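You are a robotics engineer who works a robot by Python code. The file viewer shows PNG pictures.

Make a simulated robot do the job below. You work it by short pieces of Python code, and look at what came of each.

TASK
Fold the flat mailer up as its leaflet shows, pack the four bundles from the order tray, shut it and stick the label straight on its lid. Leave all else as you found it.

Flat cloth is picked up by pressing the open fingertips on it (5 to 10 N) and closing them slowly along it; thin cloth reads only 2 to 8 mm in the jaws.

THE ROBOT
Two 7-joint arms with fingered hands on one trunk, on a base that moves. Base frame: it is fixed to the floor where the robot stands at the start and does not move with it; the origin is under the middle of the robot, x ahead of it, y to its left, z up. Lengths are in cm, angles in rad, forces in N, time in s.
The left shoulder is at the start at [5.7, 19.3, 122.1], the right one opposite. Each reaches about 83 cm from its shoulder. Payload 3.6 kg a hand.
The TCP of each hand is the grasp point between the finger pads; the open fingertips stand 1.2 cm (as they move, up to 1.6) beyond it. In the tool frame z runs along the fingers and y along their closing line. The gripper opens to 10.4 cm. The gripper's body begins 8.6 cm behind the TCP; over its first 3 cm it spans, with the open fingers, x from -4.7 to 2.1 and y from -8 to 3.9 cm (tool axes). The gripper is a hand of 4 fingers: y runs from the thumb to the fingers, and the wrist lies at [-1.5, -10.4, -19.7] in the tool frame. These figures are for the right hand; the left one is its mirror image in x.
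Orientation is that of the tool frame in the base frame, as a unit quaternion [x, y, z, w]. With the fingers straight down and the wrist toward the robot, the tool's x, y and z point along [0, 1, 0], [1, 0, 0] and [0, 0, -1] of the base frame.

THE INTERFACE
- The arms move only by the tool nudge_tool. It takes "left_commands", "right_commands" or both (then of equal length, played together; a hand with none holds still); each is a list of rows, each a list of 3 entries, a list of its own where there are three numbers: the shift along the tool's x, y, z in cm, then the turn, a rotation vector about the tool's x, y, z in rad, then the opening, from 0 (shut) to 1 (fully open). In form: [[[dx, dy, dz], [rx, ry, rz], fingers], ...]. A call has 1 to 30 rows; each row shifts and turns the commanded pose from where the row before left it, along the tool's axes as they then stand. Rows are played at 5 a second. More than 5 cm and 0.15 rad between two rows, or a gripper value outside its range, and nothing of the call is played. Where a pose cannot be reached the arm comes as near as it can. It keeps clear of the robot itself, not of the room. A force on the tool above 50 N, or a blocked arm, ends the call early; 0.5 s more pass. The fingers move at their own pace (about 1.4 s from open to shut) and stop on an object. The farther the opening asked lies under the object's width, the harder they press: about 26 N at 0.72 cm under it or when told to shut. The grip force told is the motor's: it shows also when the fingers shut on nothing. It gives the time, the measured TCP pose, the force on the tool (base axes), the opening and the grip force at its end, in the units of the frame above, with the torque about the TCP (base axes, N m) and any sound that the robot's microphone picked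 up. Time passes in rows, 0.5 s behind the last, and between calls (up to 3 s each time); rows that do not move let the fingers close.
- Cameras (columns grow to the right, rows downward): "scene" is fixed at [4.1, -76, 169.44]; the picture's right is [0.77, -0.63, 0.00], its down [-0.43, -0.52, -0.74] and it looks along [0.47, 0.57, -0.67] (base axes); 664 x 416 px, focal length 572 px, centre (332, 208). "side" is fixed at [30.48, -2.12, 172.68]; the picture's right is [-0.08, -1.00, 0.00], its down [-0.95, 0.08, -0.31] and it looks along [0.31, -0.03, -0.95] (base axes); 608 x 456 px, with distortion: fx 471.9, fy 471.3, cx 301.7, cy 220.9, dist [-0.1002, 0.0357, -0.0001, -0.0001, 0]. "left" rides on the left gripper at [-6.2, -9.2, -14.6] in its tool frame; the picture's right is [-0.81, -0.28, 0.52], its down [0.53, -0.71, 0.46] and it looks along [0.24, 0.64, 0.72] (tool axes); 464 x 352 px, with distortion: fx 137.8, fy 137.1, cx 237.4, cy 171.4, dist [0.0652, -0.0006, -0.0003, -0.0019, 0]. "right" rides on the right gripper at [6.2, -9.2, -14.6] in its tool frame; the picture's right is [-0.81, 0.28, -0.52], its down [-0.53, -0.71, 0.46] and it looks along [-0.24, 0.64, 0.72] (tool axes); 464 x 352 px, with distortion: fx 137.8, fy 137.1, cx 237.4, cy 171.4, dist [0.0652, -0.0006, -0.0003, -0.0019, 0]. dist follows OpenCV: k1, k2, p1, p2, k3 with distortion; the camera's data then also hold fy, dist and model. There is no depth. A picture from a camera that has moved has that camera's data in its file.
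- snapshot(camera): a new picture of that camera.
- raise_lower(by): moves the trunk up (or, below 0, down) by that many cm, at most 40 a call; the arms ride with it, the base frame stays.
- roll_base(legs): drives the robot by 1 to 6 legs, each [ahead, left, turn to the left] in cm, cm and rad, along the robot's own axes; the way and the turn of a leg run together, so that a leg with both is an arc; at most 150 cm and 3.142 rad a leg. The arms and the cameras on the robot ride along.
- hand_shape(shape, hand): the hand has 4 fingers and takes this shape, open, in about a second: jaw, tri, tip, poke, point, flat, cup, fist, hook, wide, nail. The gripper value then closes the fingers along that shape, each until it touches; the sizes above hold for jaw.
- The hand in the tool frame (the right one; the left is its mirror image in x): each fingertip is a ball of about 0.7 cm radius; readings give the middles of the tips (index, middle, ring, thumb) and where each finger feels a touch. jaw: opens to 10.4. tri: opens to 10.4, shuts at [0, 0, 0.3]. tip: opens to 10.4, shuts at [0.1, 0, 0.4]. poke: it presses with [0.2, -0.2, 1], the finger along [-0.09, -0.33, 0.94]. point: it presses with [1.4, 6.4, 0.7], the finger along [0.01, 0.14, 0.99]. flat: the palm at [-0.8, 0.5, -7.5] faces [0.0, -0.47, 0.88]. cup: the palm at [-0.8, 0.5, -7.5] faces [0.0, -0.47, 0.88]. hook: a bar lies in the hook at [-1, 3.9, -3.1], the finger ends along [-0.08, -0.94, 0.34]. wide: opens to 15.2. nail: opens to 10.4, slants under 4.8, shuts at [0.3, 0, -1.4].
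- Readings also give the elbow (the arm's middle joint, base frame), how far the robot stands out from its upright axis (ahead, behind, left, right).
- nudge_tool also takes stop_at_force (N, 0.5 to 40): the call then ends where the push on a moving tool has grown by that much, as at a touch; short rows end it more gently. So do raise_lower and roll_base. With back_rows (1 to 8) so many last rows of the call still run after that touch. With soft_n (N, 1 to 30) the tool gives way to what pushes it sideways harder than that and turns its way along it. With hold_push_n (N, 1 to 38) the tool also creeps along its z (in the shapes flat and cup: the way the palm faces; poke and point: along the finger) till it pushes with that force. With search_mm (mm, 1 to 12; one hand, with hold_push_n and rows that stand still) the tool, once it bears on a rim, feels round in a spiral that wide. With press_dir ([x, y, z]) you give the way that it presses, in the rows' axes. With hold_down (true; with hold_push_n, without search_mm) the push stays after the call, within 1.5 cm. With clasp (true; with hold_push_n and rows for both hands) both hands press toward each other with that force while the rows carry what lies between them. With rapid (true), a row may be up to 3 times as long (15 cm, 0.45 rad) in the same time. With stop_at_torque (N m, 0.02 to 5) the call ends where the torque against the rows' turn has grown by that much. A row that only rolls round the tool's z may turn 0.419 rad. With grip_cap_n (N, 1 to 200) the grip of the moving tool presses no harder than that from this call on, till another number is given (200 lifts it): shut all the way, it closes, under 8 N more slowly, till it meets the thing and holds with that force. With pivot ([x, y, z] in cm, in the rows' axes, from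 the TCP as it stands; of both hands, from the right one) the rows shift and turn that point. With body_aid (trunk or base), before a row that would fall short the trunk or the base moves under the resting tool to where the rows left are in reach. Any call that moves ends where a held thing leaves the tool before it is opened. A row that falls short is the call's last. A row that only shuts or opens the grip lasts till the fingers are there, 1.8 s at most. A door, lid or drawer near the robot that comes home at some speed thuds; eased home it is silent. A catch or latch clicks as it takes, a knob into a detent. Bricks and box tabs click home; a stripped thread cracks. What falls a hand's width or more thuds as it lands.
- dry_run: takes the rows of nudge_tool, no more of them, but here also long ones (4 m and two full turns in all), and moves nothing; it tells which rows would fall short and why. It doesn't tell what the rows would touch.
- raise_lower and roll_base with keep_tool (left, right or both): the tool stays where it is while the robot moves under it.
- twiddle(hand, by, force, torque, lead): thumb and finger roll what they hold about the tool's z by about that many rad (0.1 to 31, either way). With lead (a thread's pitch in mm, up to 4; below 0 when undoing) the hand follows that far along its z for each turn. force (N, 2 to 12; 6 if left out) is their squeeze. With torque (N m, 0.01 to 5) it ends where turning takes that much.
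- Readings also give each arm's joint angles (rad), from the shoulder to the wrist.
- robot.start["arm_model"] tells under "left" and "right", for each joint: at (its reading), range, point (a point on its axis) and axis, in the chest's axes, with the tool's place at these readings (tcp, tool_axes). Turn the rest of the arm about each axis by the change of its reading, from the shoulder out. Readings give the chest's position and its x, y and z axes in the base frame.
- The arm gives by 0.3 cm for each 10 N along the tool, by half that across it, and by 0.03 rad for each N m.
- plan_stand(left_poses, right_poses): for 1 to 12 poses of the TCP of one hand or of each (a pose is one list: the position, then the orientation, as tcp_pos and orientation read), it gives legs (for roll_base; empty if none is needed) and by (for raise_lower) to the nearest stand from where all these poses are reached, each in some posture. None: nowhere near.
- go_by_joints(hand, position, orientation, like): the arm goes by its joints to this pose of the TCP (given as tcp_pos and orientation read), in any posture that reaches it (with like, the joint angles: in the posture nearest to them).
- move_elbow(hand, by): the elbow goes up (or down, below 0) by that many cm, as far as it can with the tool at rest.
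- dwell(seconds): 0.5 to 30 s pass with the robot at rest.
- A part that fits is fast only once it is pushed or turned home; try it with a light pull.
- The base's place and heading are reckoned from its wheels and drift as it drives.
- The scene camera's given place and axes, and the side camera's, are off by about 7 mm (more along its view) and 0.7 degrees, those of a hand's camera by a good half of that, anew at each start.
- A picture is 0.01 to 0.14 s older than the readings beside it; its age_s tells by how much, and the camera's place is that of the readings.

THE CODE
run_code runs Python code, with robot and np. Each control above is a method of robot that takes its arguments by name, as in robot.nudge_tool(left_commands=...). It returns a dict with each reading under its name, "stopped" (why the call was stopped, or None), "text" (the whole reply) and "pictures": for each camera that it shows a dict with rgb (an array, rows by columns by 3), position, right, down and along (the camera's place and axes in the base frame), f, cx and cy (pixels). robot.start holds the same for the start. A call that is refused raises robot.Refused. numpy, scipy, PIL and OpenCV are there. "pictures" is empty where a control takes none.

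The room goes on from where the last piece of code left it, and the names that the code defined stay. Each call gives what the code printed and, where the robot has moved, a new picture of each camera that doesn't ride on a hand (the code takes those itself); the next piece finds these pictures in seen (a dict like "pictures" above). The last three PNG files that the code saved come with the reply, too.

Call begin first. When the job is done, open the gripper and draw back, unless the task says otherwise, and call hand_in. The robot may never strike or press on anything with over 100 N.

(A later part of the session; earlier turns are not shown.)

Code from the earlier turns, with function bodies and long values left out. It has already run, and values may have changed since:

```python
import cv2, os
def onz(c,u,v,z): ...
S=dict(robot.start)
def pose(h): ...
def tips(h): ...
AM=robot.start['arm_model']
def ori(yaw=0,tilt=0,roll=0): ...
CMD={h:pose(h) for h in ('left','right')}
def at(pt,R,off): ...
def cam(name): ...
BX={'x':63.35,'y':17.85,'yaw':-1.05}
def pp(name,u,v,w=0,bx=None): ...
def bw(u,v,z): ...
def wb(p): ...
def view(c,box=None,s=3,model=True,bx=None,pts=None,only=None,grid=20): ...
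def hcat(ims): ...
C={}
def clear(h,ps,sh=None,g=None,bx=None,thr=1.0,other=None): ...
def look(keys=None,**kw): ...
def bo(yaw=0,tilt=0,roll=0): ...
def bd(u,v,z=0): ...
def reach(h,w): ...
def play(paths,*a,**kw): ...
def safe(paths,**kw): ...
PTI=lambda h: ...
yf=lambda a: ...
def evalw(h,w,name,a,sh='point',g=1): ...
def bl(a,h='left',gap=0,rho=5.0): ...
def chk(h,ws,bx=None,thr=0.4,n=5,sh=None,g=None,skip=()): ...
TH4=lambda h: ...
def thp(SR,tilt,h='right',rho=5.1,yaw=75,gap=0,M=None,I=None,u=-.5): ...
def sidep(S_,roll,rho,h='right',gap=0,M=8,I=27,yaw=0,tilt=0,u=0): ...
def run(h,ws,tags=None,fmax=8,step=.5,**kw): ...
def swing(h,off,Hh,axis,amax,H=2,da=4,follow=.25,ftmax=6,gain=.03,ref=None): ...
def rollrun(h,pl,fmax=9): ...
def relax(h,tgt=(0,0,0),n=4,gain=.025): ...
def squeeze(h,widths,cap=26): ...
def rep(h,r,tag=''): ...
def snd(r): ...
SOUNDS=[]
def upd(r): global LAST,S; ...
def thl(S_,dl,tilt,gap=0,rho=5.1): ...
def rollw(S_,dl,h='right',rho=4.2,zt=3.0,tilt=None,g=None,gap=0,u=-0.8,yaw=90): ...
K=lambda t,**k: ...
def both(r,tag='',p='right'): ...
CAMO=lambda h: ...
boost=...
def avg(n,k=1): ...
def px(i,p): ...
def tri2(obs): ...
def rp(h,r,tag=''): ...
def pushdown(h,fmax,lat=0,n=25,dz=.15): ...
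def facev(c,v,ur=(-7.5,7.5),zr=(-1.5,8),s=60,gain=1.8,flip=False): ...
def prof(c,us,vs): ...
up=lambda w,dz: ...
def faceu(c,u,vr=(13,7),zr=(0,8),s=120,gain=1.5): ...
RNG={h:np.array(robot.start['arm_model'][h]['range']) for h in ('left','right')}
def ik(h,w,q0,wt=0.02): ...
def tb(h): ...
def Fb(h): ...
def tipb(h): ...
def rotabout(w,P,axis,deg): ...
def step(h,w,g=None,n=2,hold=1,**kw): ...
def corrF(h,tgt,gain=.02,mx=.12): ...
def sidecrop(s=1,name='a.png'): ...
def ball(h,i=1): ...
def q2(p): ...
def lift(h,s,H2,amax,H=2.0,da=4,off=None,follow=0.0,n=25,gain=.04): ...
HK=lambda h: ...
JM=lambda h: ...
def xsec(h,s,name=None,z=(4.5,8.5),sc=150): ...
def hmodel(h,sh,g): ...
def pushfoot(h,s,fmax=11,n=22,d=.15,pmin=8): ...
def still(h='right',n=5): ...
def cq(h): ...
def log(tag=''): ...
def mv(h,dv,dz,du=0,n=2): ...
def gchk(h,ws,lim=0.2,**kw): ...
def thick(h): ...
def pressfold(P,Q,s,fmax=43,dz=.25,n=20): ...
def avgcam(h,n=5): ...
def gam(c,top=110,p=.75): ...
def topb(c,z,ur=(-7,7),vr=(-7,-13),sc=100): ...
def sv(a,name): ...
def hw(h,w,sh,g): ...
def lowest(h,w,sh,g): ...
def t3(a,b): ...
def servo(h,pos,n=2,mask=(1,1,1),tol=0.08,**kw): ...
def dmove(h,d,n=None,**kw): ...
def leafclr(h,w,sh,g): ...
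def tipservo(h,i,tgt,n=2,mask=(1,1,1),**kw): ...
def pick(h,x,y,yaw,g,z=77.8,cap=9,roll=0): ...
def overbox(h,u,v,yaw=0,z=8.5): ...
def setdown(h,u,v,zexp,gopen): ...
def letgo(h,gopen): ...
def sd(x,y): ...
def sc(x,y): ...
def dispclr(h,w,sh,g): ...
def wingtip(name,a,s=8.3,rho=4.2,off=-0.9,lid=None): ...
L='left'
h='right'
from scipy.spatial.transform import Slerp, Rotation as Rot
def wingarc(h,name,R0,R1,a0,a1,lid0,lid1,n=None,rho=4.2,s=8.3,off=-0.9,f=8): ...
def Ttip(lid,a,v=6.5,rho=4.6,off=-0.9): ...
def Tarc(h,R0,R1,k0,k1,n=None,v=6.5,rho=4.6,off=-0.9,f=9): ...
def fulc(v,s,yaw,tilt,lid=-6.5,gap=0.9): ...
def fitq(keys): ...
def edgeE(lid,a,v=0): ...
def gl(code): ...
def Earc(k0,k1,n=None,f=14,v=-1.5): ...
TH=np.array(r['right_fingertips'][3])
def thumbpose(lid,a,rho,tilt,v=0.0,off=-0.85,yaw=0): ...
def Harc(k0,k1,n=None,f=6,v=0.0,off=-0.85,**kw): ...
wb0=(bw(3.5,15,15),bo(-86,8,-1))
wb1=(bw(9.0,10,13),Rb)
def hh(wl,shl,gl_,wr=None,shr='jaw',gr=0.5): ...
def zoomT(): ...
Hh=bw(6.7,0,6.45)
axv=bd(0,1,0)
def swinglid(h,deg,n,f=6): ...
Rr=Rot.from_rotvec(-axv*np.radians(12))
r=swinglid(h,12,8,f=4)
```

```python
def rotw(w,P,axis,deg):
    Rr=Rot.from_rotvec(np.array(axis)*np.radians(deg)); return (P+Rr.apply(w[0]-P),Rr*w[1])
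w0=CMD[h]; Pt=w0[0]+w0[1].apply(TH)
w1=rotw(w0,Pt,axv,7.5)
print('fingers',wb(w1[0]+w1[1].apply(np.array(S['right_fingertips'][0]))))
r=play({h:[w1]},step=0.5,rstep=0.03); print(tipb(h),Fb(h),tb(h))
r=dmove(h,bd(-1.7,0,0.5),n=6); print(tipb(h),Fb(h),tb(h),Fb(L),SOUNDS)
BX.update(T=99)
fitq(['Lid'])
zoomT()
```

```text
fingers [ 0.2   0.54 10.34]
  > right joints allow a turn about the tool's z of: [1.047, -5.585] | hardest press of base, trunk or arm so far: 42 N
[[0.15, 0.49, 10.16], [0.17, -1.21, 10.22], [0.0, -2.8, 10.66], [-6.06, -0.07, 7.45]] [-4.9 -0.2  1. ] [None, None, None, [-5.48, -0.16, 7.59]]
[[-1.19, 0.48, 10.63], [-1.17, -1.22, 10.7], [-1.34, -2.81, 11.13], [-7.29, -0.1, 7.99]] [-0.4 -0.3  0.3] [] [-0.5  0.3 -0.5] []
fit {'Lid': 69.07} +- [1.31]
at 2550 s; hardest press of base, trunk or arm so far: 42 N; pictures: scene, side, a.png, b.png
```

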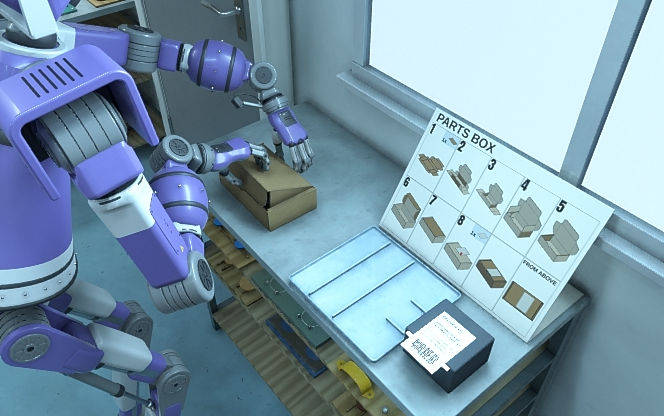

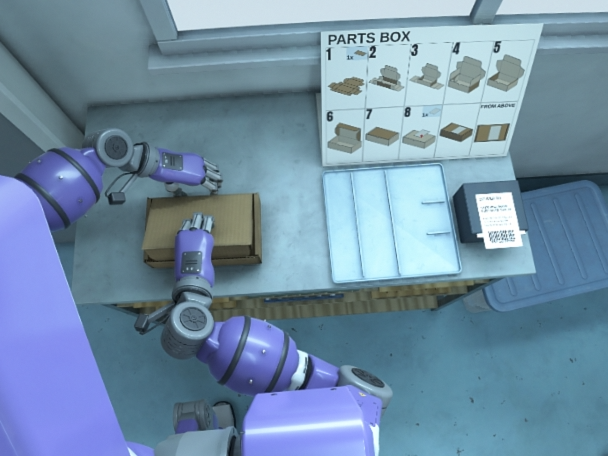

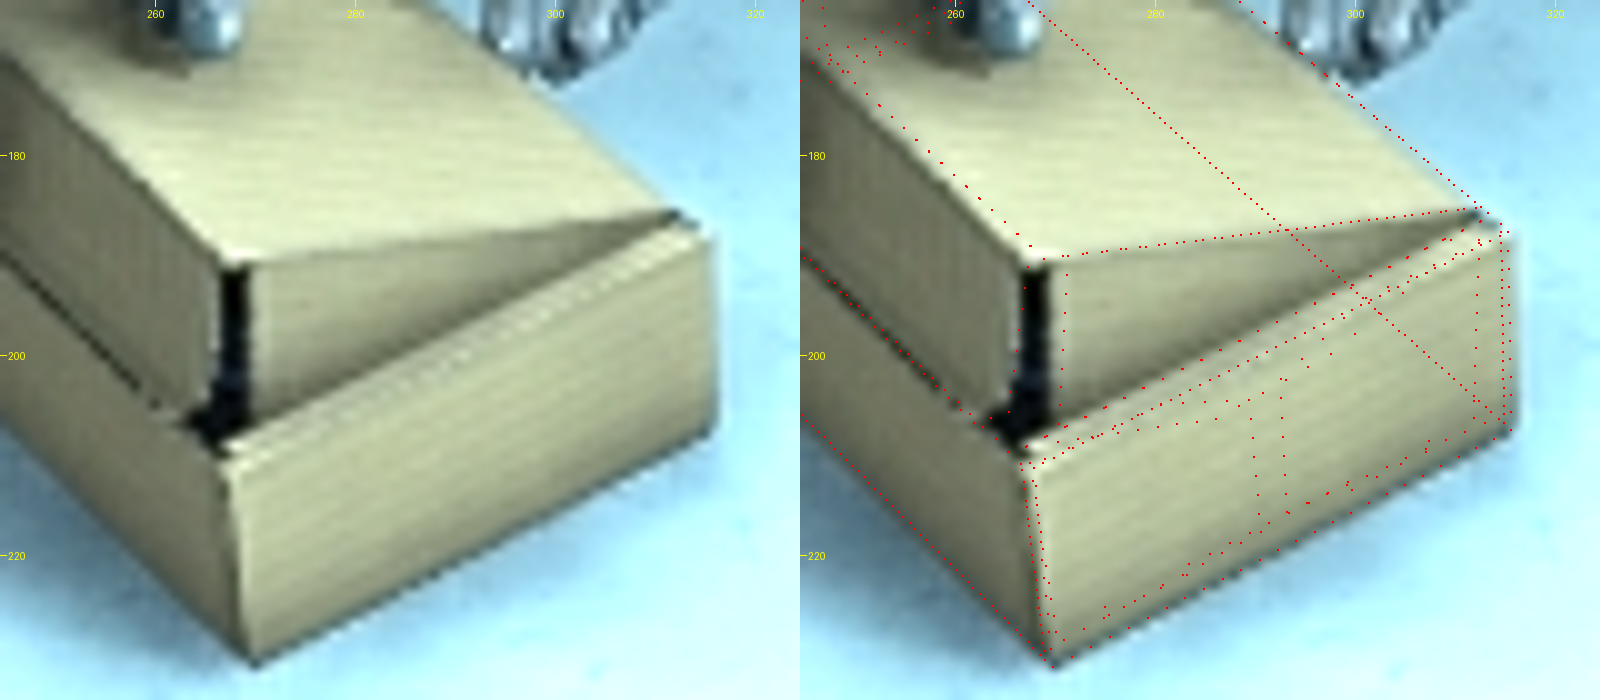

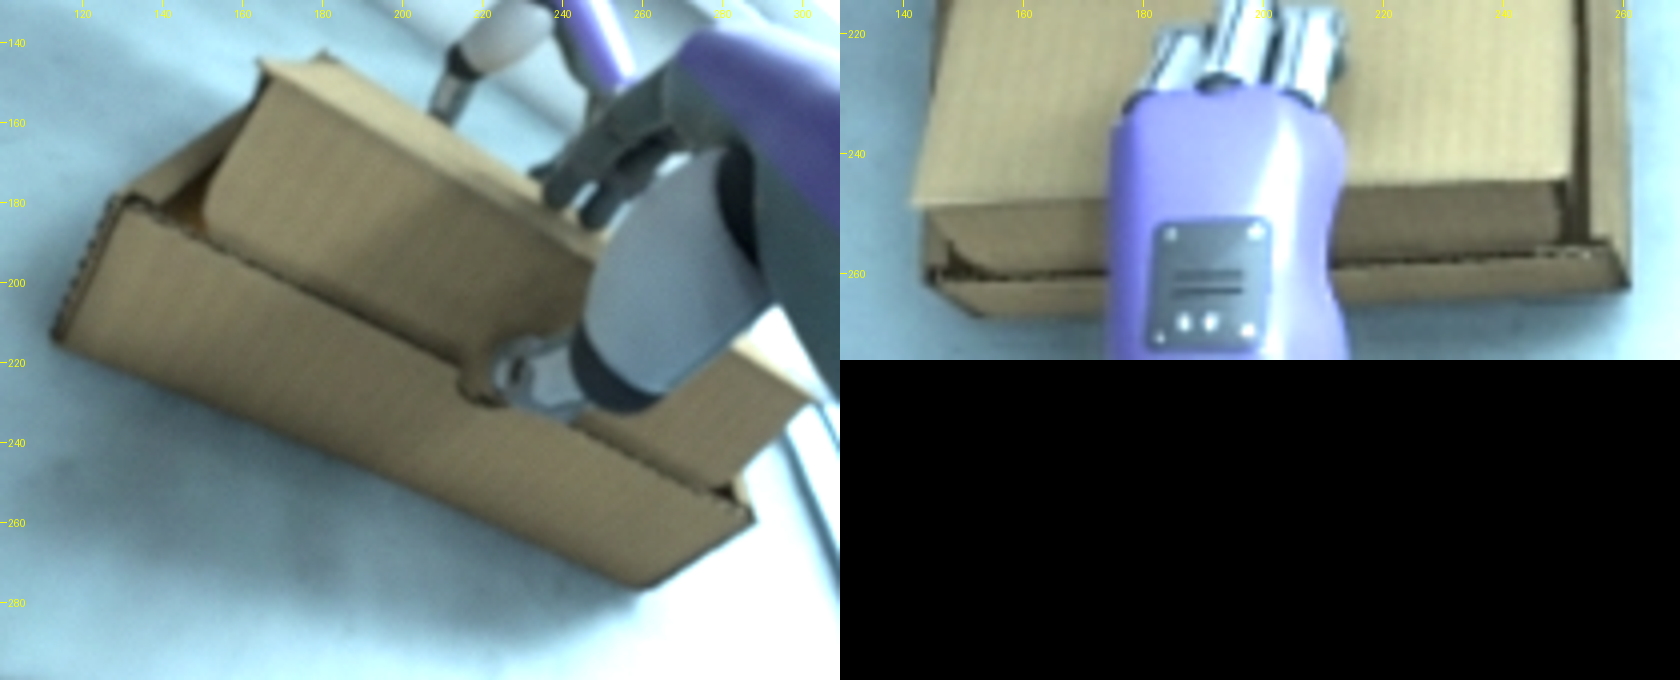

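```python
IX=np.array(S['right_fingertips'][0])
def lidfinger(lid,tilt,s=10.8,off=-0.95,v=0.8):
    return at(pp('Lid',12.95+s,v,off,dict(BX,Lid=lid)),bo(0,tilt),IX)
w=lidfinger(67,12); print(wb(w[0]+w[1].apply(IX)),clear(h,w,'jaw',0.5,dict(BX,Lid=69),thr=1.0),reach(h,w))
r=play({h:[(CMD[h][0]+bd(-0.8,0,0.7),CMD[h][1]),w]},step=0.8,rstep=0.05)
ws=[lidfinger(l_,t_) for l_,t_ in zip(np.arange(69,93,1.5),np.linspace(12,4,16))]
r=play({h:ws},step=1.0,stop_at_force=10)
print(r['stopped'],tipb(h),Fb(h),tb(h),Fb(L),SOUNDS)
BX.update(Lid=90,T=90)
fitq(['Lid'])
zoomT()
```

```text
[-2.82  0.8  11.63] {'Lid-mid': 0.5, 'Lid-index': 0.5} 32.2
  > right joints allow a turn about the tool's z of: [1.047, -5.061] | hardest press of base, trunk or arm so far: 42 N
  > right joints allow a turn about the tool's z of: [1.047, -4.712] | hardest press of base, trunk or arm so far: 42 N
None [[-4.08, 0.9, 6.93], [-4.02, -0.8, 6.98], [-4.01, -2.39, 7.44], [-10.71, 0.26, 6.61]] [-0.   0.3 -0.2] [[-3.81, 1.27, 6.23], None, None, None] [ 0.7  0.  -0.4] []
fit {'Lid': 95.98} +- [150.]
at 2556 s; hardest press of base, trunk or arm so far: 42 N; pictures: scene, side, a.png, b.png
```

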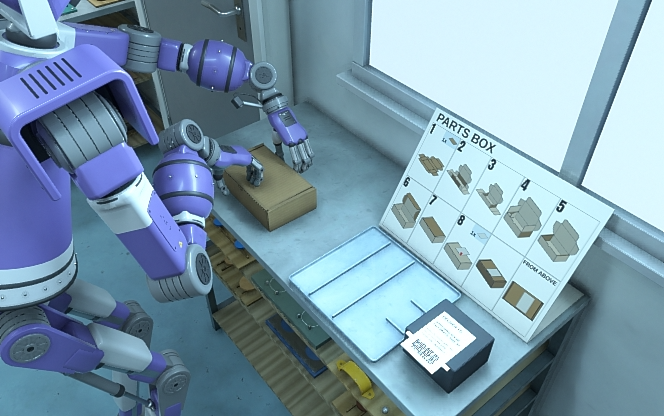

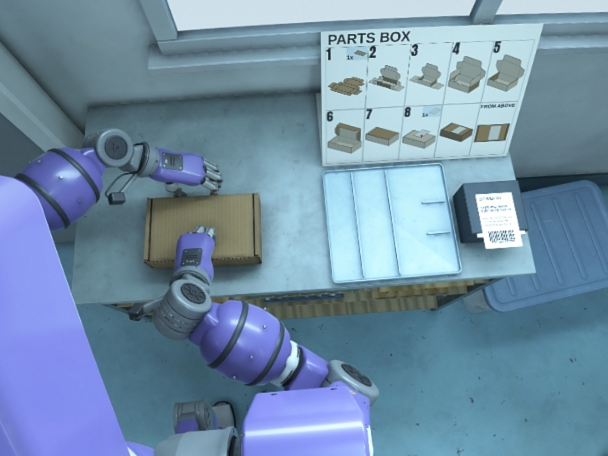

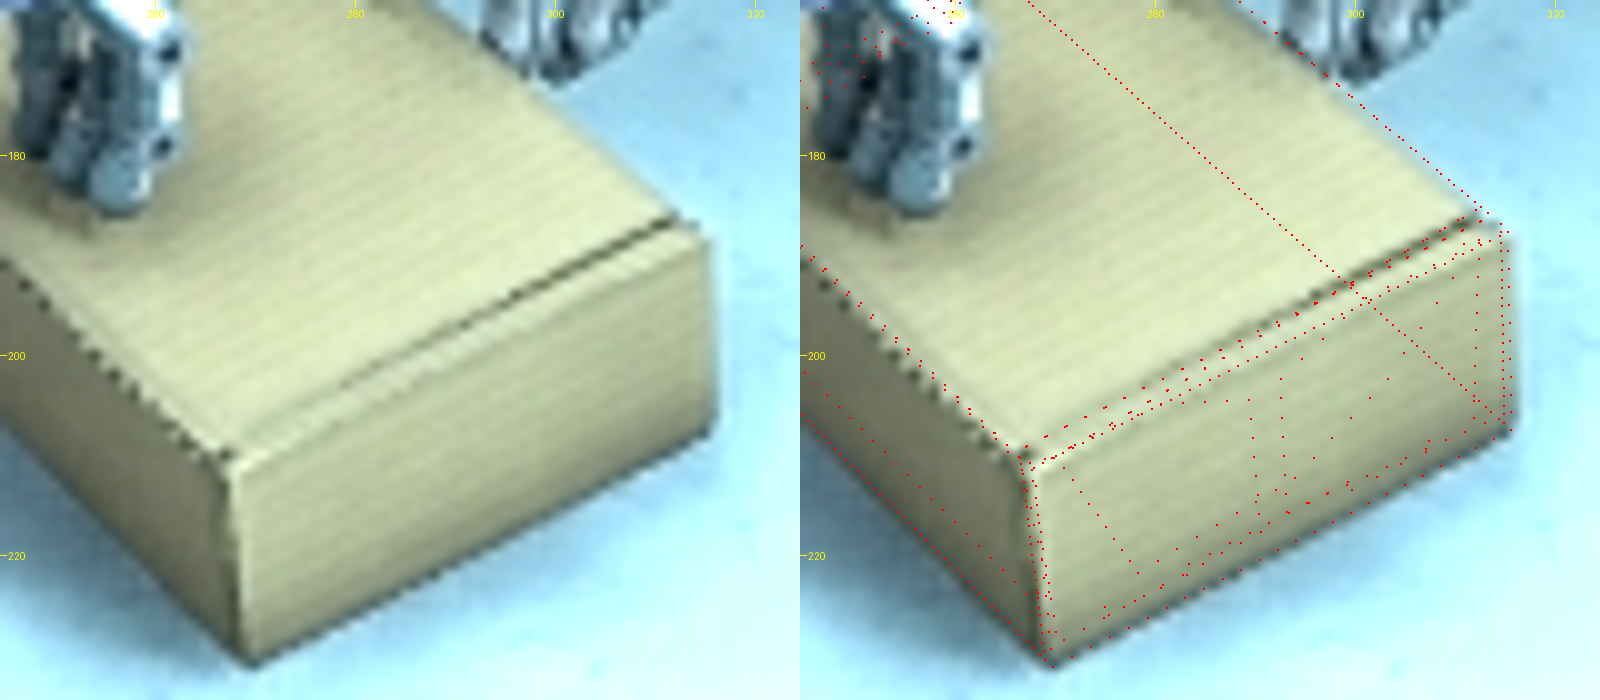

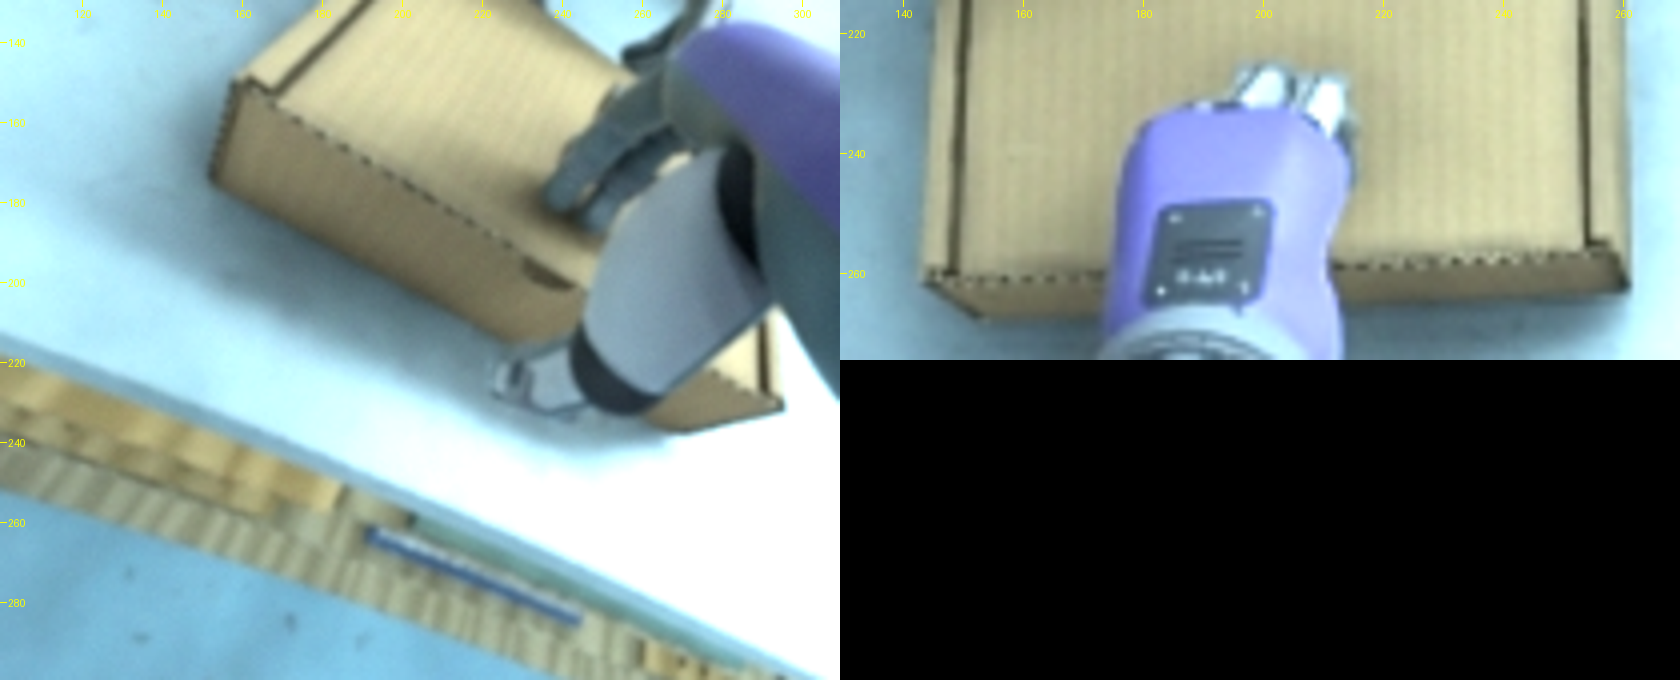

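```python
BX.update(Lid=91,T=88)
r=dmove(h,(0,0,3),n=5); print(tb(h),SOUNDS)
r=dmove(L,bd(1.0,0,0),n=2); r=dmove(L,(0,0,6),n=4)
r=safe({L:[wb1,wb0,(bw(-2,22,15),bo(-50,20))]},step=2.5)
r=safe({h:[(bw(-6,-6,13),bo(5,5)),(bw(-4,-22,14),bo(15,0))]},step=2.5)
upd(robot.dwell(seconds=10))
look(['x','y','yaw','B','F'])
sv(hcat([view(boost(C['scene'],1.6),(205,130,330,240),7,model=False),view(boost(C['side'],1.6),(130,180,275,280),6,model=False)]),'c.png')
```

```text
[] []
fit {'x': 60.6, 'y': 15.76, 'yaw': -2.38, 'B': 91.4, 'F': 88.65} +- [0.03 0.05 0.24 0.68 1.97]
at 2575 s; hardest press of base, trunk or arm so far: 42 N; pictures: scene, side, a.png, b.png, c.png
```

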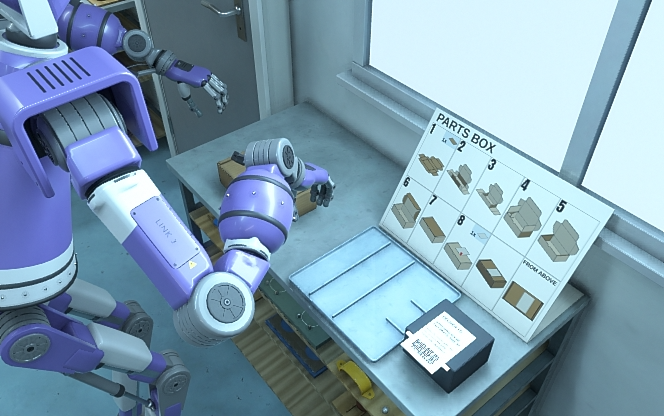

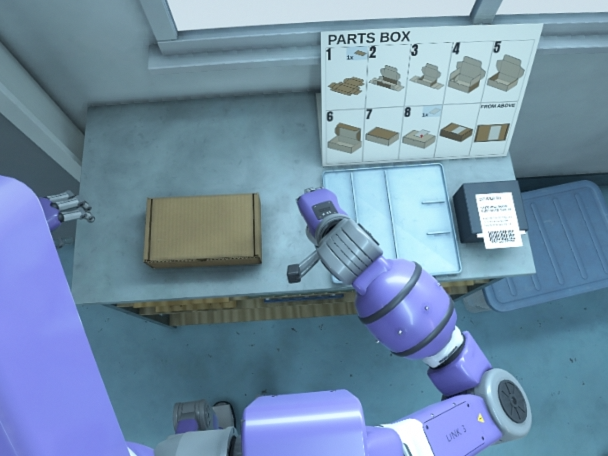

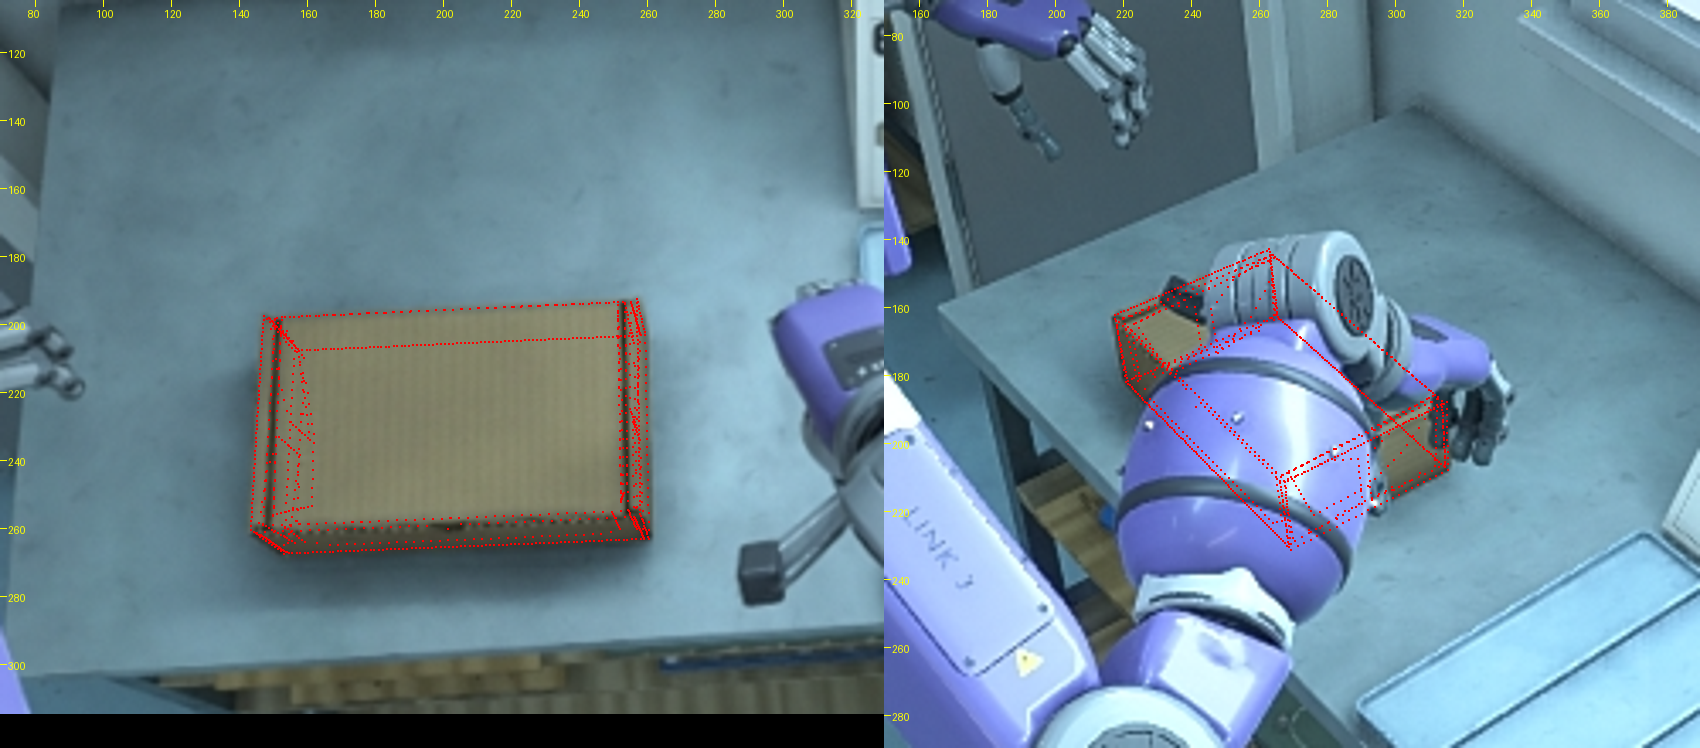

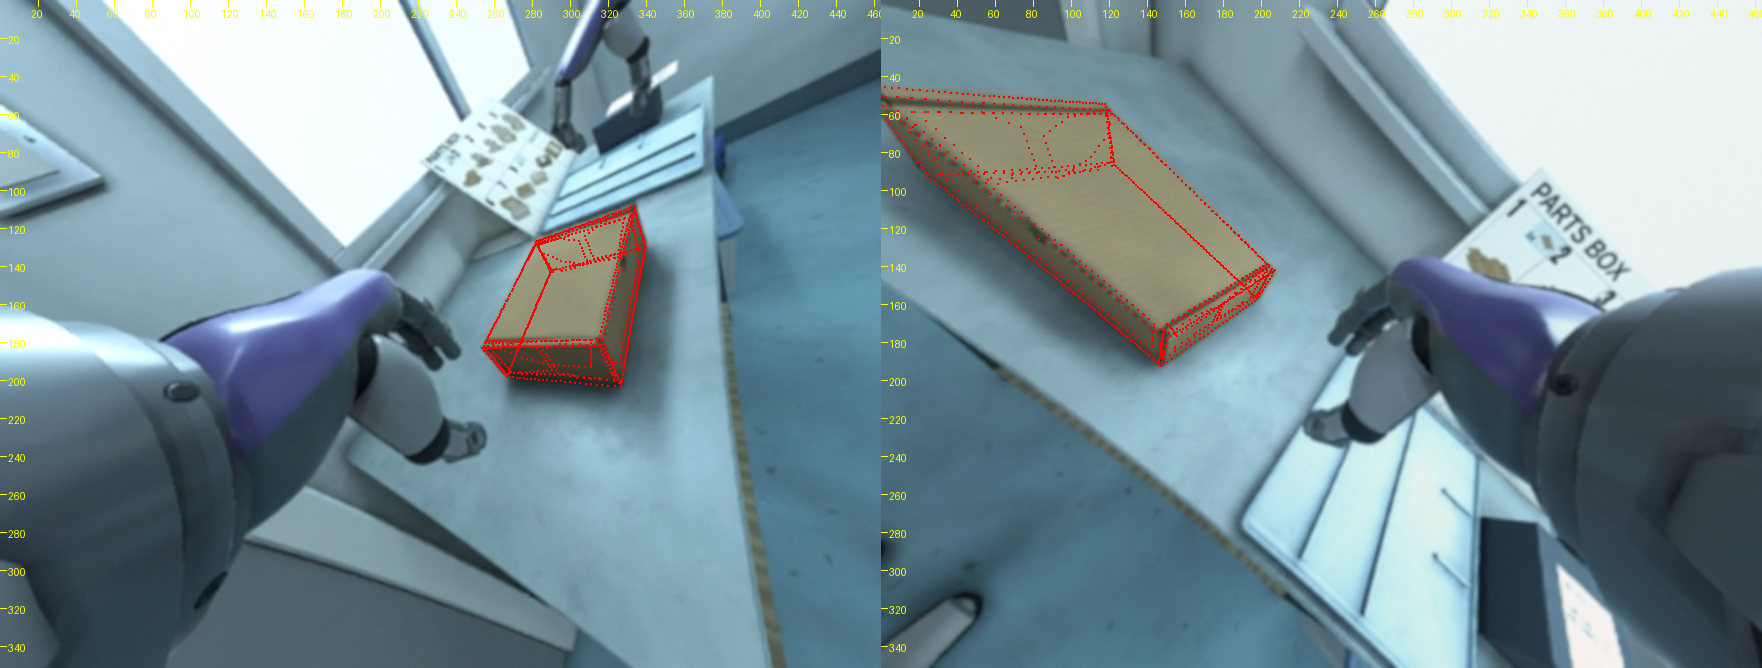

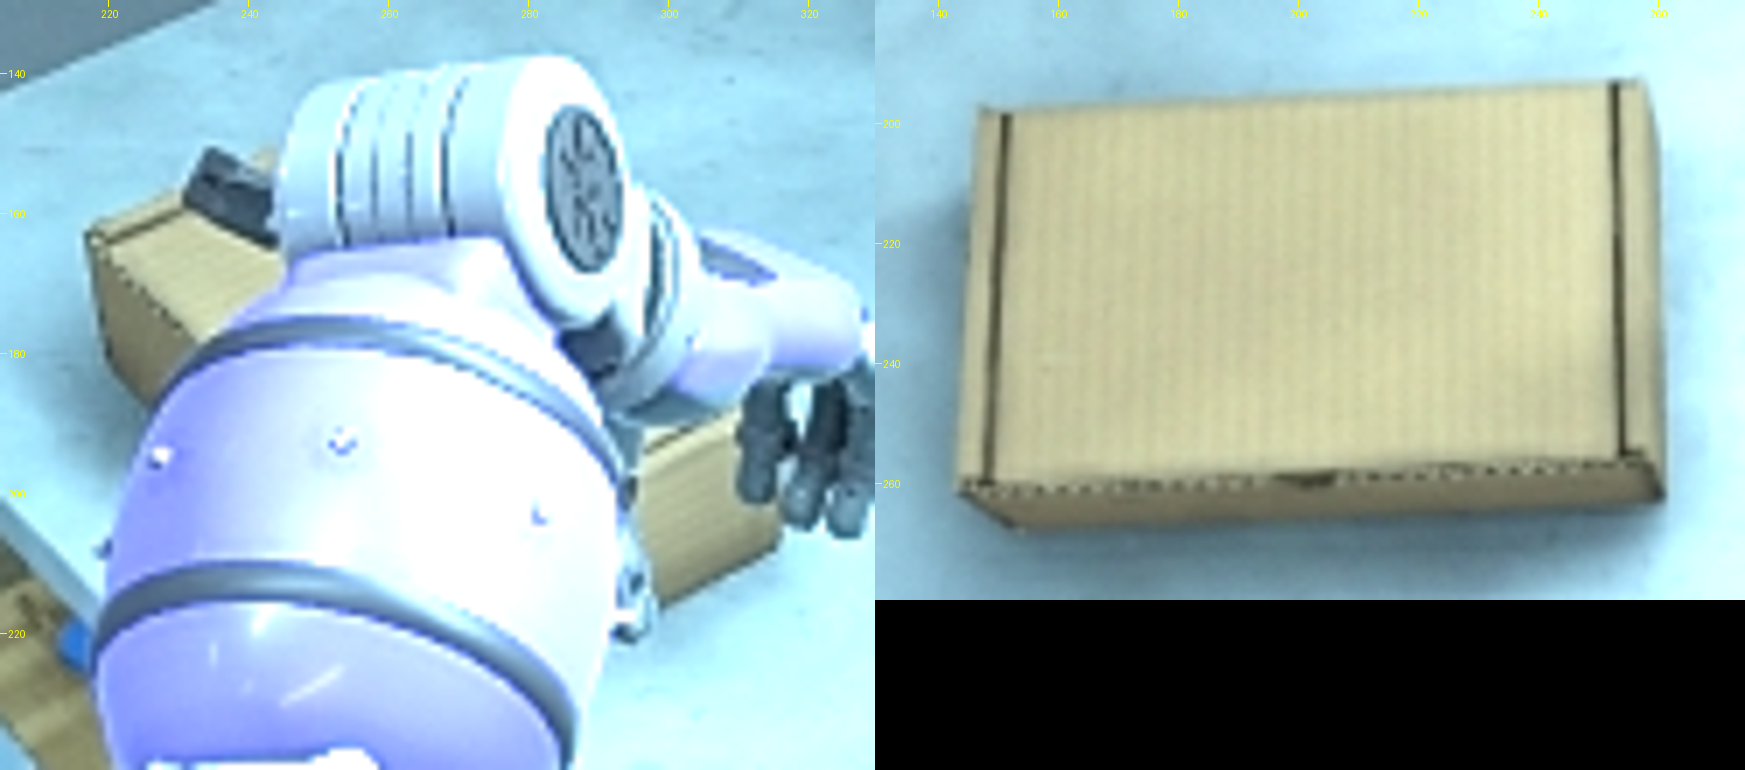

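```python
import inspect
for n in ('side','scene','left','right'): C[n]=cam(n)
sv(cv2.resize(np.asarray(C['scene']['rgb']).astype(np.uint8),None,fx=2,fy=2,interpolation=cv2.INTER_CUBIC),'a.png')
sv(cv2.resize(np.asarray(C['side']['rgb']).astype(np.uint8),None,fx=2,fy=2,interpolation=cv2.INTER_CUBIC),'b.png')
sv(cv2.resize(np.asarray(C['right']['rgb']).astype(np.uint8),None,fx=2.5,fy=2.5,interpolation=cv2.INTER_CUBIC),'c.png')
print(pose('right'),pose('left'))
print({k:S[k] for k in S if 'joint' in k or 'elbow' in k or 'base' in k or 'chest' in k})
```

```text
(array([55.92, -6.1 , 89.74]), Rotation.from_matrix(array([[-0.22,  0.98,  0.01],
                            [ 0.98,  0.22, -0.  ],
                            [-0.01,  0.01, -1.  ]]))) (array([59.63, 37.36, 90.43]), Rotation.from_matrix(array([[ 0.79,  0.58,  0.2 ],
                            [ 0.61, -0.75, -0.26],
                            [ 0.  ,  0.33, -0.94]])))
{'left_joint angles': [1.288, 1.34, -1.377, 1.976, 1.902, -0.298, -0.773], 'left_elbow': [28.58, 65.86, 117.01], 'right_joint angles': [0.429, 0.922, -0.258, 2.292, 0.632, -1.272, 0.501], 'right_elbow': [23.31, -26.39, 103.43], 'chest position': [18.22, 16.99, 123.41], 'chest axes': [[0.9233, -0.0068, -0.3841], [0.0074, 1.0, 0.0], [0.384, -0.0028, 0.9233]], "left joints allow a turn about the tool's z of": [3.142, 0.0], "right joints allow a turn about the tool's z of": [0.873, -3.84], 'hardest press of base, trunk or arm so far': '42 N'}
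at 2575 s; hardest press of base, trunk or arm so far: 42 N; pictures: a.png, b.png, c.png
```

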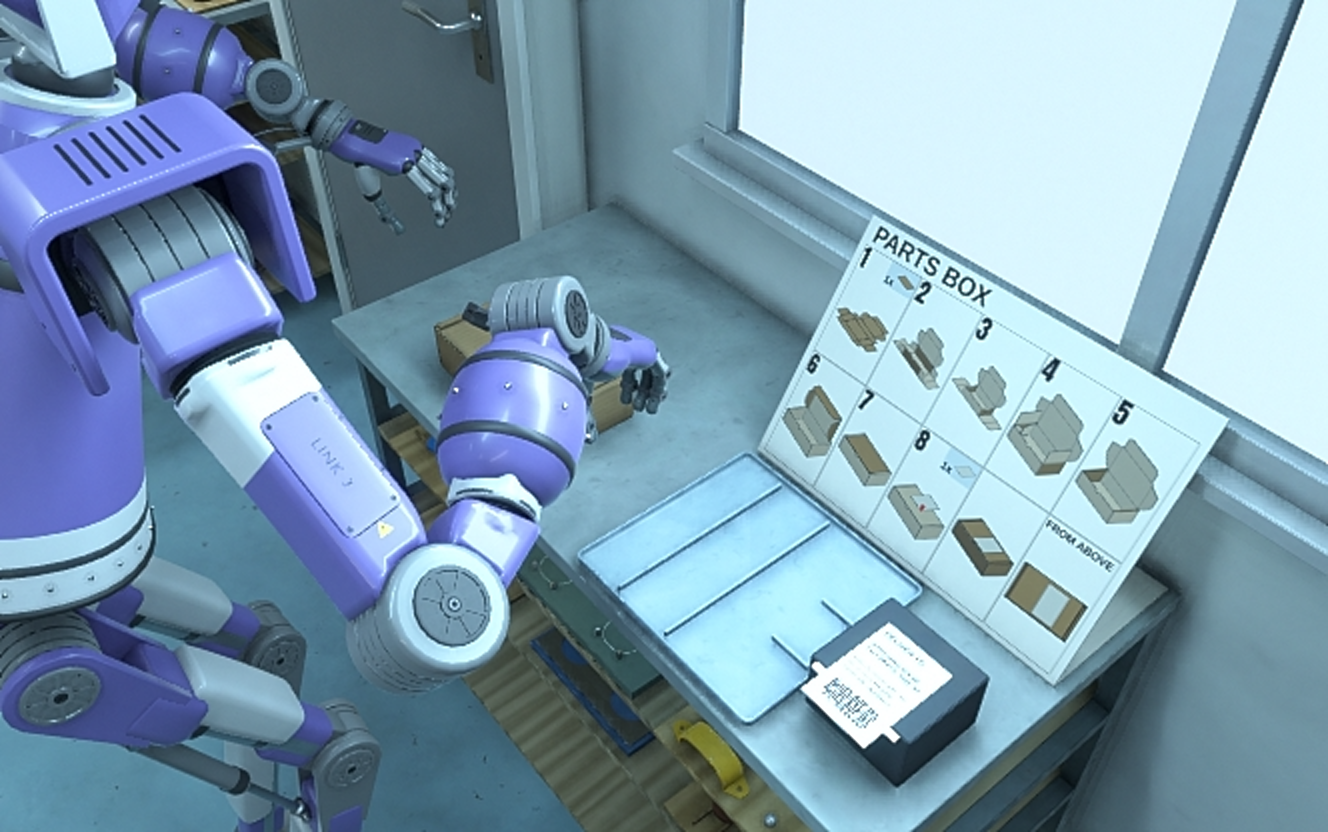

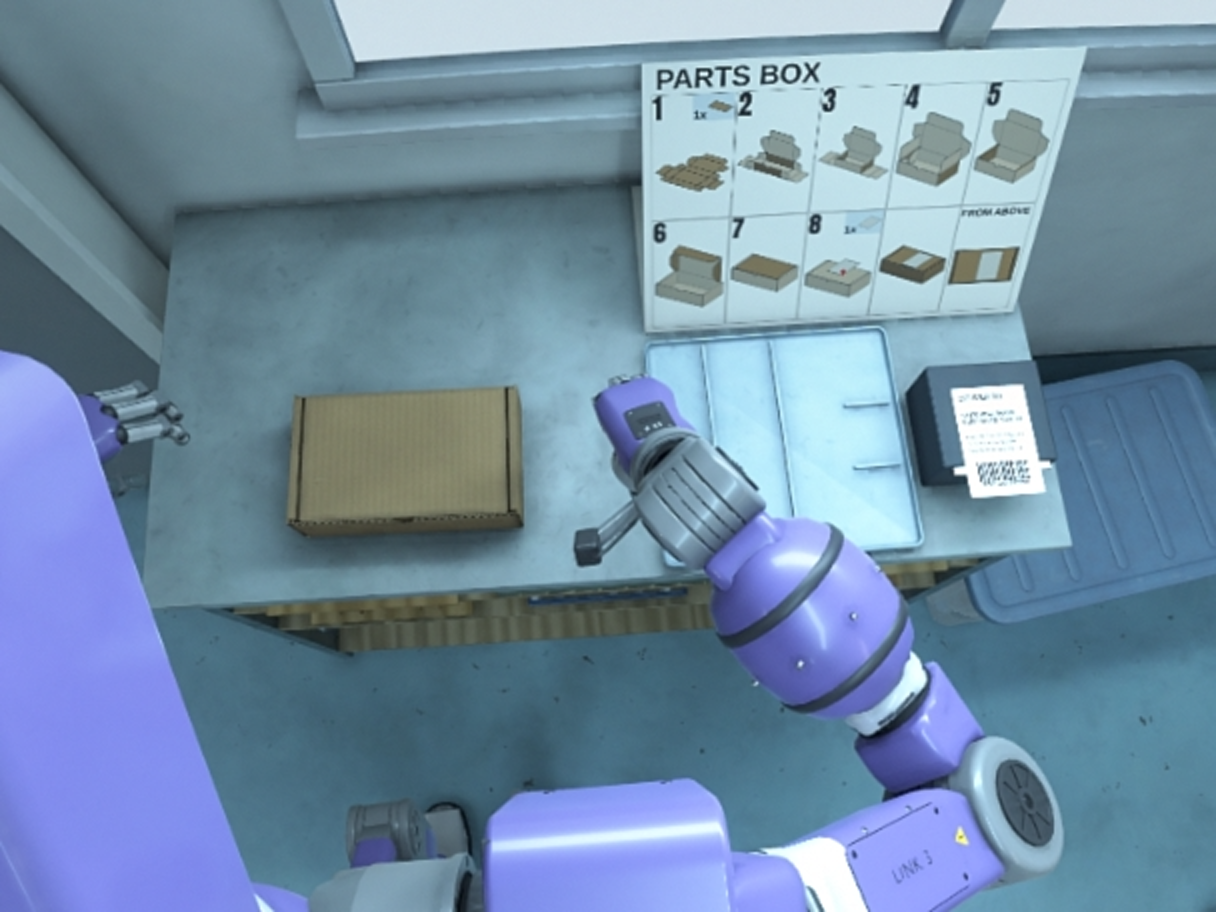

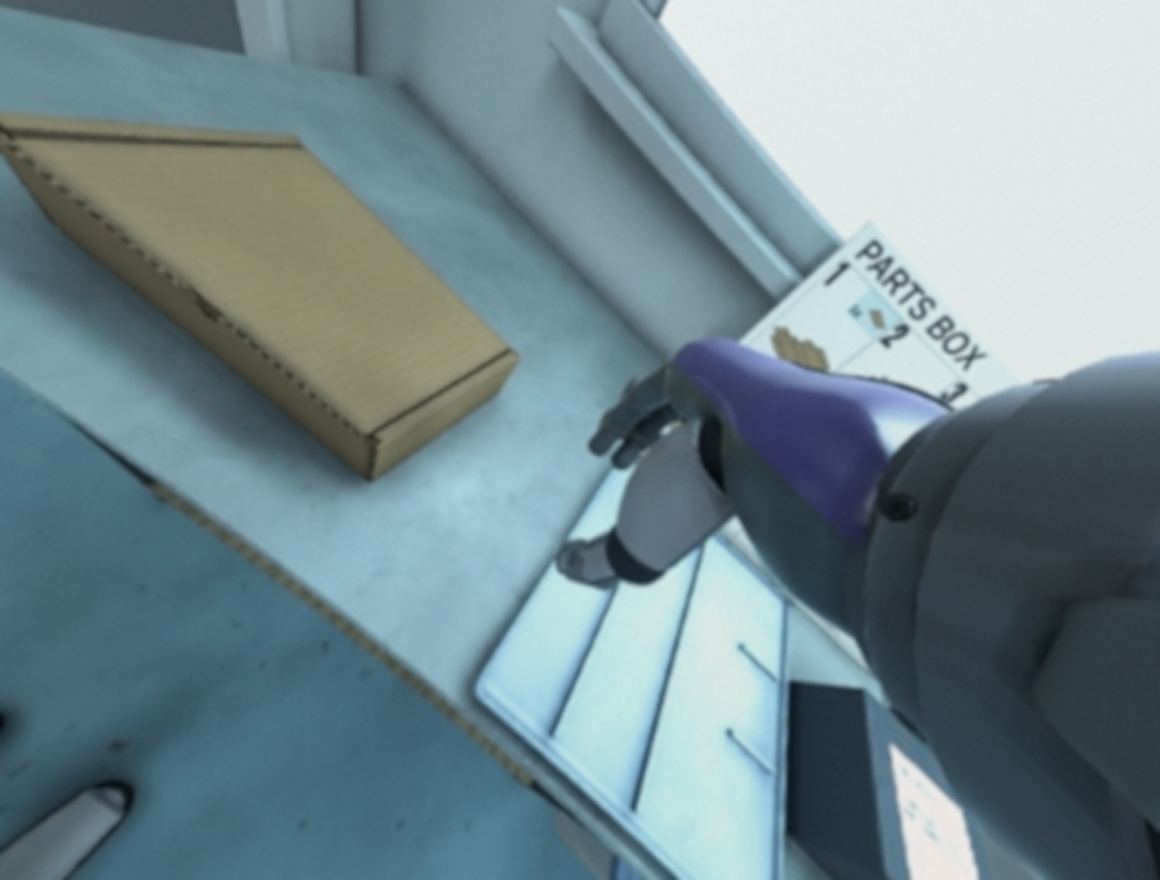

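```python
print(LAST['text'])
for z in (0,15,30,40): print(z,onz(C['side'],985/2,622/2,z).round(1),onz(C['side'],930/2,612/2,z).round(1))
print('wheel',onz(C['side'],445/2,803/2,8).round(1))
print(RNG)
print(AM['right'])
Q,l=hmodel('right','jaw',0.0)
for k in np.unique(l): print(k,Q[l==k].round(1).tolist()[:40:2])
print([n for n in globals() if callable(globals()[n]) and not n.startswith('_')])
```

```text
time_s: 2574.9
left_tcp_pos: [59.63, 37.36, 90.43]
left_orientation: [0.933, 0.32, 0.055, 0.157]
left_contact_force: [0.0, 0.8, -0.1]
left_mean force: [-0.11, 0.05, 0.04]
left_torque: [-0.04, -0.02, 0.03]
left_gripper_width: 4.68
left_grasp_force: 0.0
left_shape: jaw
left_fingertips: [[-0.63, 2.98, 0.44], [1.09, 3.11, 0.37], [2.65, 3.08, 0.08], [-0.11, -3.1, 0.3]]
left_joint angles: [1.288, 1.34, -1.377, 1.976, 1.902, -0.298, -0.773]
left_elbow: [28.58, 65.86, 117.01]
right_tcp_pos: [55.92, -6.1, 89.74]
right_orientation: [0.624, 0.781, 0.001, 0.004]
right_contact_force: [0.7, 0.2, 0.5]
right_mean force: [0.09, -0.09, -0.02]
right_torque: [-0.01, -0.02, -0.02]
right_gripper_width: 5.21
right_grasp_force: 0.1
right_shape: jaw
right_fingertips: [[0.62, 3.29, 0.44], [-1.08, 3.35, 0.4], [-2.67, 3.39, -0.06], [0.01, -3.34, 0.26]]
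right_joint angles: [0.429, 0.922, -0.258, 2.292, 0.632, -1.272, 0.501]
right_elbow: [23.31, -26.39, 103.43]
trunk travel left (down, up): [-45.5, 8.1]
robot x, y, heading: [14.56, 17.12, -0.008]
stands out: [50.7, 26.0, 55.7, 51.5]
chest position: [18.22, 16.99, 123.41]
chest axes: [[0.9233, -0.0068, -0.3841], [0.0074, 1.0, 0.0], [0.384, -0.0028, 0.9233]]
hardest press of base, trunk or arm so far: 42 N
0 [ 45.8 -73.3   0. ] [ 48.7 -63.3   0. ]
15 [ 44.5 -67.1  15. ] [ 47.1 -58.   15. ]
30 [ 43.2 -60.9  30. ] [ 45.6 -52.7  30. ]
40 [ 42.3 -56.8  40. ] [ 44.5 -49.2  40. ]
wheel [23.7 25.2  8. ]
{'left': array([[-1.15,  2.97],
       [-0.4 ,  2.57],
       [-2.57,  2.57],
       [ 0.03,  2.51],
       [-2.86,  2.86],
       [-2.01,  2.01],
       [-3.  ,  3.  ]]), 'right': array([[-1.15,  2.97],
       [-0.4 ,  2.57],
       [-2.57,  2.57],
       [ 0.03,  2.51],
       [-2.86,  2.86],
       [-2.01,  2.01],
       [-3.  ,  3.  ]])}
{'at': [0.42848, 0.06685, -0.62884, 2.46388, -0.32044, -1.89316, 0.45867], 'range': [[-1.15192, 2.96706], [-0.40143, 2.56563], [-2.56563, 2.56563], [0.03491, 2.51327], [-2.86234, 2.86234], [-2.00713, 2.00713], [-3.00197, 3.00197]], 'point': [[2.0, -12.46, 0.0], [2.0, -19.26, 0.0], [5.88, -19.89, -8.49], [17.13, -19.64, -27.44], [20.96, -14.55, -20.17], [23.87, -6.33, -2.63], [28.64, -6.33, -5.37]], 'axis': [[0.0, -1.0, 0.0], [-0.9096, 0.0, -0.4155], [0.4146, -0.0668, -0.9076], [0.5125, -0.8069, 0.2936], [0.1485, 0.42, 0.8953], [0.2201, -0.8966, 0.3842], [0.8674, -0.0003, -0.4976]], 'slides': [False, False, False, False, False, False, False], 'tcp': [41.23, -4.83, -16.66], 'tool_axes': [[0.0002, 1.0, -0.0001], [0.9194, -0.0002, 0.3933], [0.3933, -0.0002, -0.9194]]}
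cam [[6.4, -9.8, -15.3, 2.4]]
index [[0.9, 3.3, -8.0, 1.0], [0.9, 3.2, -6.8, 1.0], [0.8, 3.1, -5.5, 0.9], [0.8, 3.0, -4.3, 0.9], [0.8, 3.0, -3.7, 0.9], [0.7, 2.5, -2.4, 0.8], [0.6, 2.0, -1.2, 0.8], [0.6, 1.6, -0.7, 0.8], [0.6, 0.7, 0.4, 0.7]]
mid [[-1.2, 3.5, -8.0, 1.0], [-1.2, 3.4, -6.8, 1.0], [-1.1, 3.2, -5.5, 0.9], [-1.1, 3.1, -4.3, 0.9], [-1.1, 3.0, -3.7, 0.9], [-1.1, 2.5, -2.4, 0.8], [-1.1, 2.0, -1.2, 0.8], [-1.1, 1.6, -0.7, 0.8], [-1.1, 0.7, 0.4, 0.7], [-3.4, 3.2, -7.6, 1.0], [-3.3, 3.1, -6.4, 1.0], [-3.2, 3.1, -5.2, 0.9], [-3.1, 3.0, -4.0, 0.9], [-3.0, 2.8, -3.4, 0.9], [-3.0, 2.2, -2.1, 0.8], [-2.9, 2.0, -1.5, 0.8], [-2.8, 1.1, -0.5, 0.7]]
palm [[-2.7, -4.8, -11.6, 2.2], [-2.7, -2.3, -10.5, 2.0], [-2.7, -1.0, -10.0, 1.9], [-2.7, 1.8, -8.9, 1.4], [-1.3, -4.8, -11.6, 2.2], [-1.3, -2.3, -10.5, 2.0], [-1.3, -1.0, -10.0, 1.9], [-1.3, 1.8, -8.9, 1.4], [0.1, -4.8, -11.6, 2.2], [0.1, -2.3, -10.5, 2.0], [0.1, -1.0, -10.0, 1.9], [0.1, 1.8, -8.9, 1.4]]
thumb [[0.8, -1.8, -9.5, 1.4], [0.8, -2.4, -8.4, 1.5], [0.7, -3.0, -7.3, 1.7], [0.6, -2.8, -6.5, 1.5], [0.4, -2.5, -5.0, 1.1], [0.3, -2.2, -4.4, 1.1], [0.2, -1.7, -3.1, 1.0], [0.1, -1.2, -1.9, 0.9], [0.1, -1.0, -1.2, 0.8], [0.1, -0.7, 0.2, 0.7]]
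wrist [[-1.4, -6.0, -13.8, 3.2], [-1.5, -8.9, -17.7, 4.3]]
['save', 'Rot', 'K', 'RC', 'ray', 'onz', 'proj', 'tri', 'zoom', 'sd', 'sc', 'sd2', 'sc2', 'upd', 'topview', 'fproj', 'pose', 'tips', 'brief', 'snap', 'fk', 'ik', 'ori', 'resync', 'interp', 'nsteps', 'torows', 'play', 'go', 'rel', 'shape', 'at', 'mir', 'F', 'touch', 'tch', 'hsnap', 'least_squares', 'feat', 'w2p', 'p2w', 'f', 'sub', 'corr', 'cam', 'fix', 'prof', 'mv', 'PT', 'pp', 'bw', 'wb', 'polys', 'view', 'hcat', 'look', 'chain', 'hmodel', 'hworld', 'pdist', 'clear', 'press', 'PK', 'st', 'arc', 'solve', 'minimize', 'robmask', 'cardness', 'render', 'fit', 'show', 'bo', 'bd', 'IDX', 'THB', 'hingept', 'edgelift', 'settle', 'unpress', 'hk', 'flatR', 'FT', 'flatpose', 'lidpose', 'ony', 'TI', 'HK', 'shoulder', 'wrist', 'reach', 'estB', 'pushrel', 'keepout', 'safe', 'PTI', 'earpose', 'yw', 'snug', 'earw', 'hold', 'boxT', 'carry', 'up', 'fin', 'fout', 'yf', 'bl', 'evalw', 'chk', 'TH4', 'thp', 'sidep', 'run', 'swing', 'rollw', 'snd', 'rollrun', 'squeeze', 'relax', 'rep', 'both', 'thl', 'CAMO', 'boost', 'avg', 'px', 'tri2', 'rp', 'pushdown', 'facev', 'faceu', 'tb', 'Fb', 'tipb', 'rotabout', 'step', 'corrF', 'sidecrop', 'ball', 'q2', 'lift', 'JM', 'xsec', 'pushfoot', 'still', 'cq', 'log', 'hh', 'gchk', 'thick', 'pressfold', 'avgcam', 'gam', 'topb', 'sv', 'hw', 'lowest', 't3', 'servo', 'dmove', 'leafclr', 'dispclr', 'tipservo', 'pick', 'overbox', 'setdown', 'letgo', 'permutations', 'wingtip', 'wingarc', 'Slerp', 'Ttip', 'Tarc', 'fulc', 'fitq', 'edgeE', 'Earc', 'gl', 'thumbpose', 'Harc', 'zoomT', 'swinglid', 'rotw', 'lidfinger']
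at 2575 s; hardest press of base, trunk or arm so far: 42 N; pictures: none, as the robot has not moved
```

```python
def P7(w): return [float(x) for x in w[0]]+[float(x) for x in w[1].as_quat()]
for yaw in (0,20,40):
    w=(np.array([51.6,-43.8,83.75]),ori(yaw,90,0))
    try: print(yaw,robot.plan_stand(right_poses=[P7(w)])['text'])
    except Exception as e: print(e)
for yaw in (0,20,40):
    w=(bw(-4.8,0,8.5),bo(yaw,78,0))
    try: print(yaw,robot.plan_stand(right_poses=[P7(w)])['text'])
    except Exception as e: print(e)
```

```text
0 legs: []
by: -30.0
20 legs: [[0.0, -7.5, 0.0]]
by: -30.0
40 legs: [[0.0, -15.0, 0.0]]
by: -30.0
0 legs: []
by: -10.0
20 legs: []
by: 0.0
40 legs: []
by: 0.0
at 2575 s; hardest press of base, trunk or arm so far: 42 N; pictures: scene, side
```

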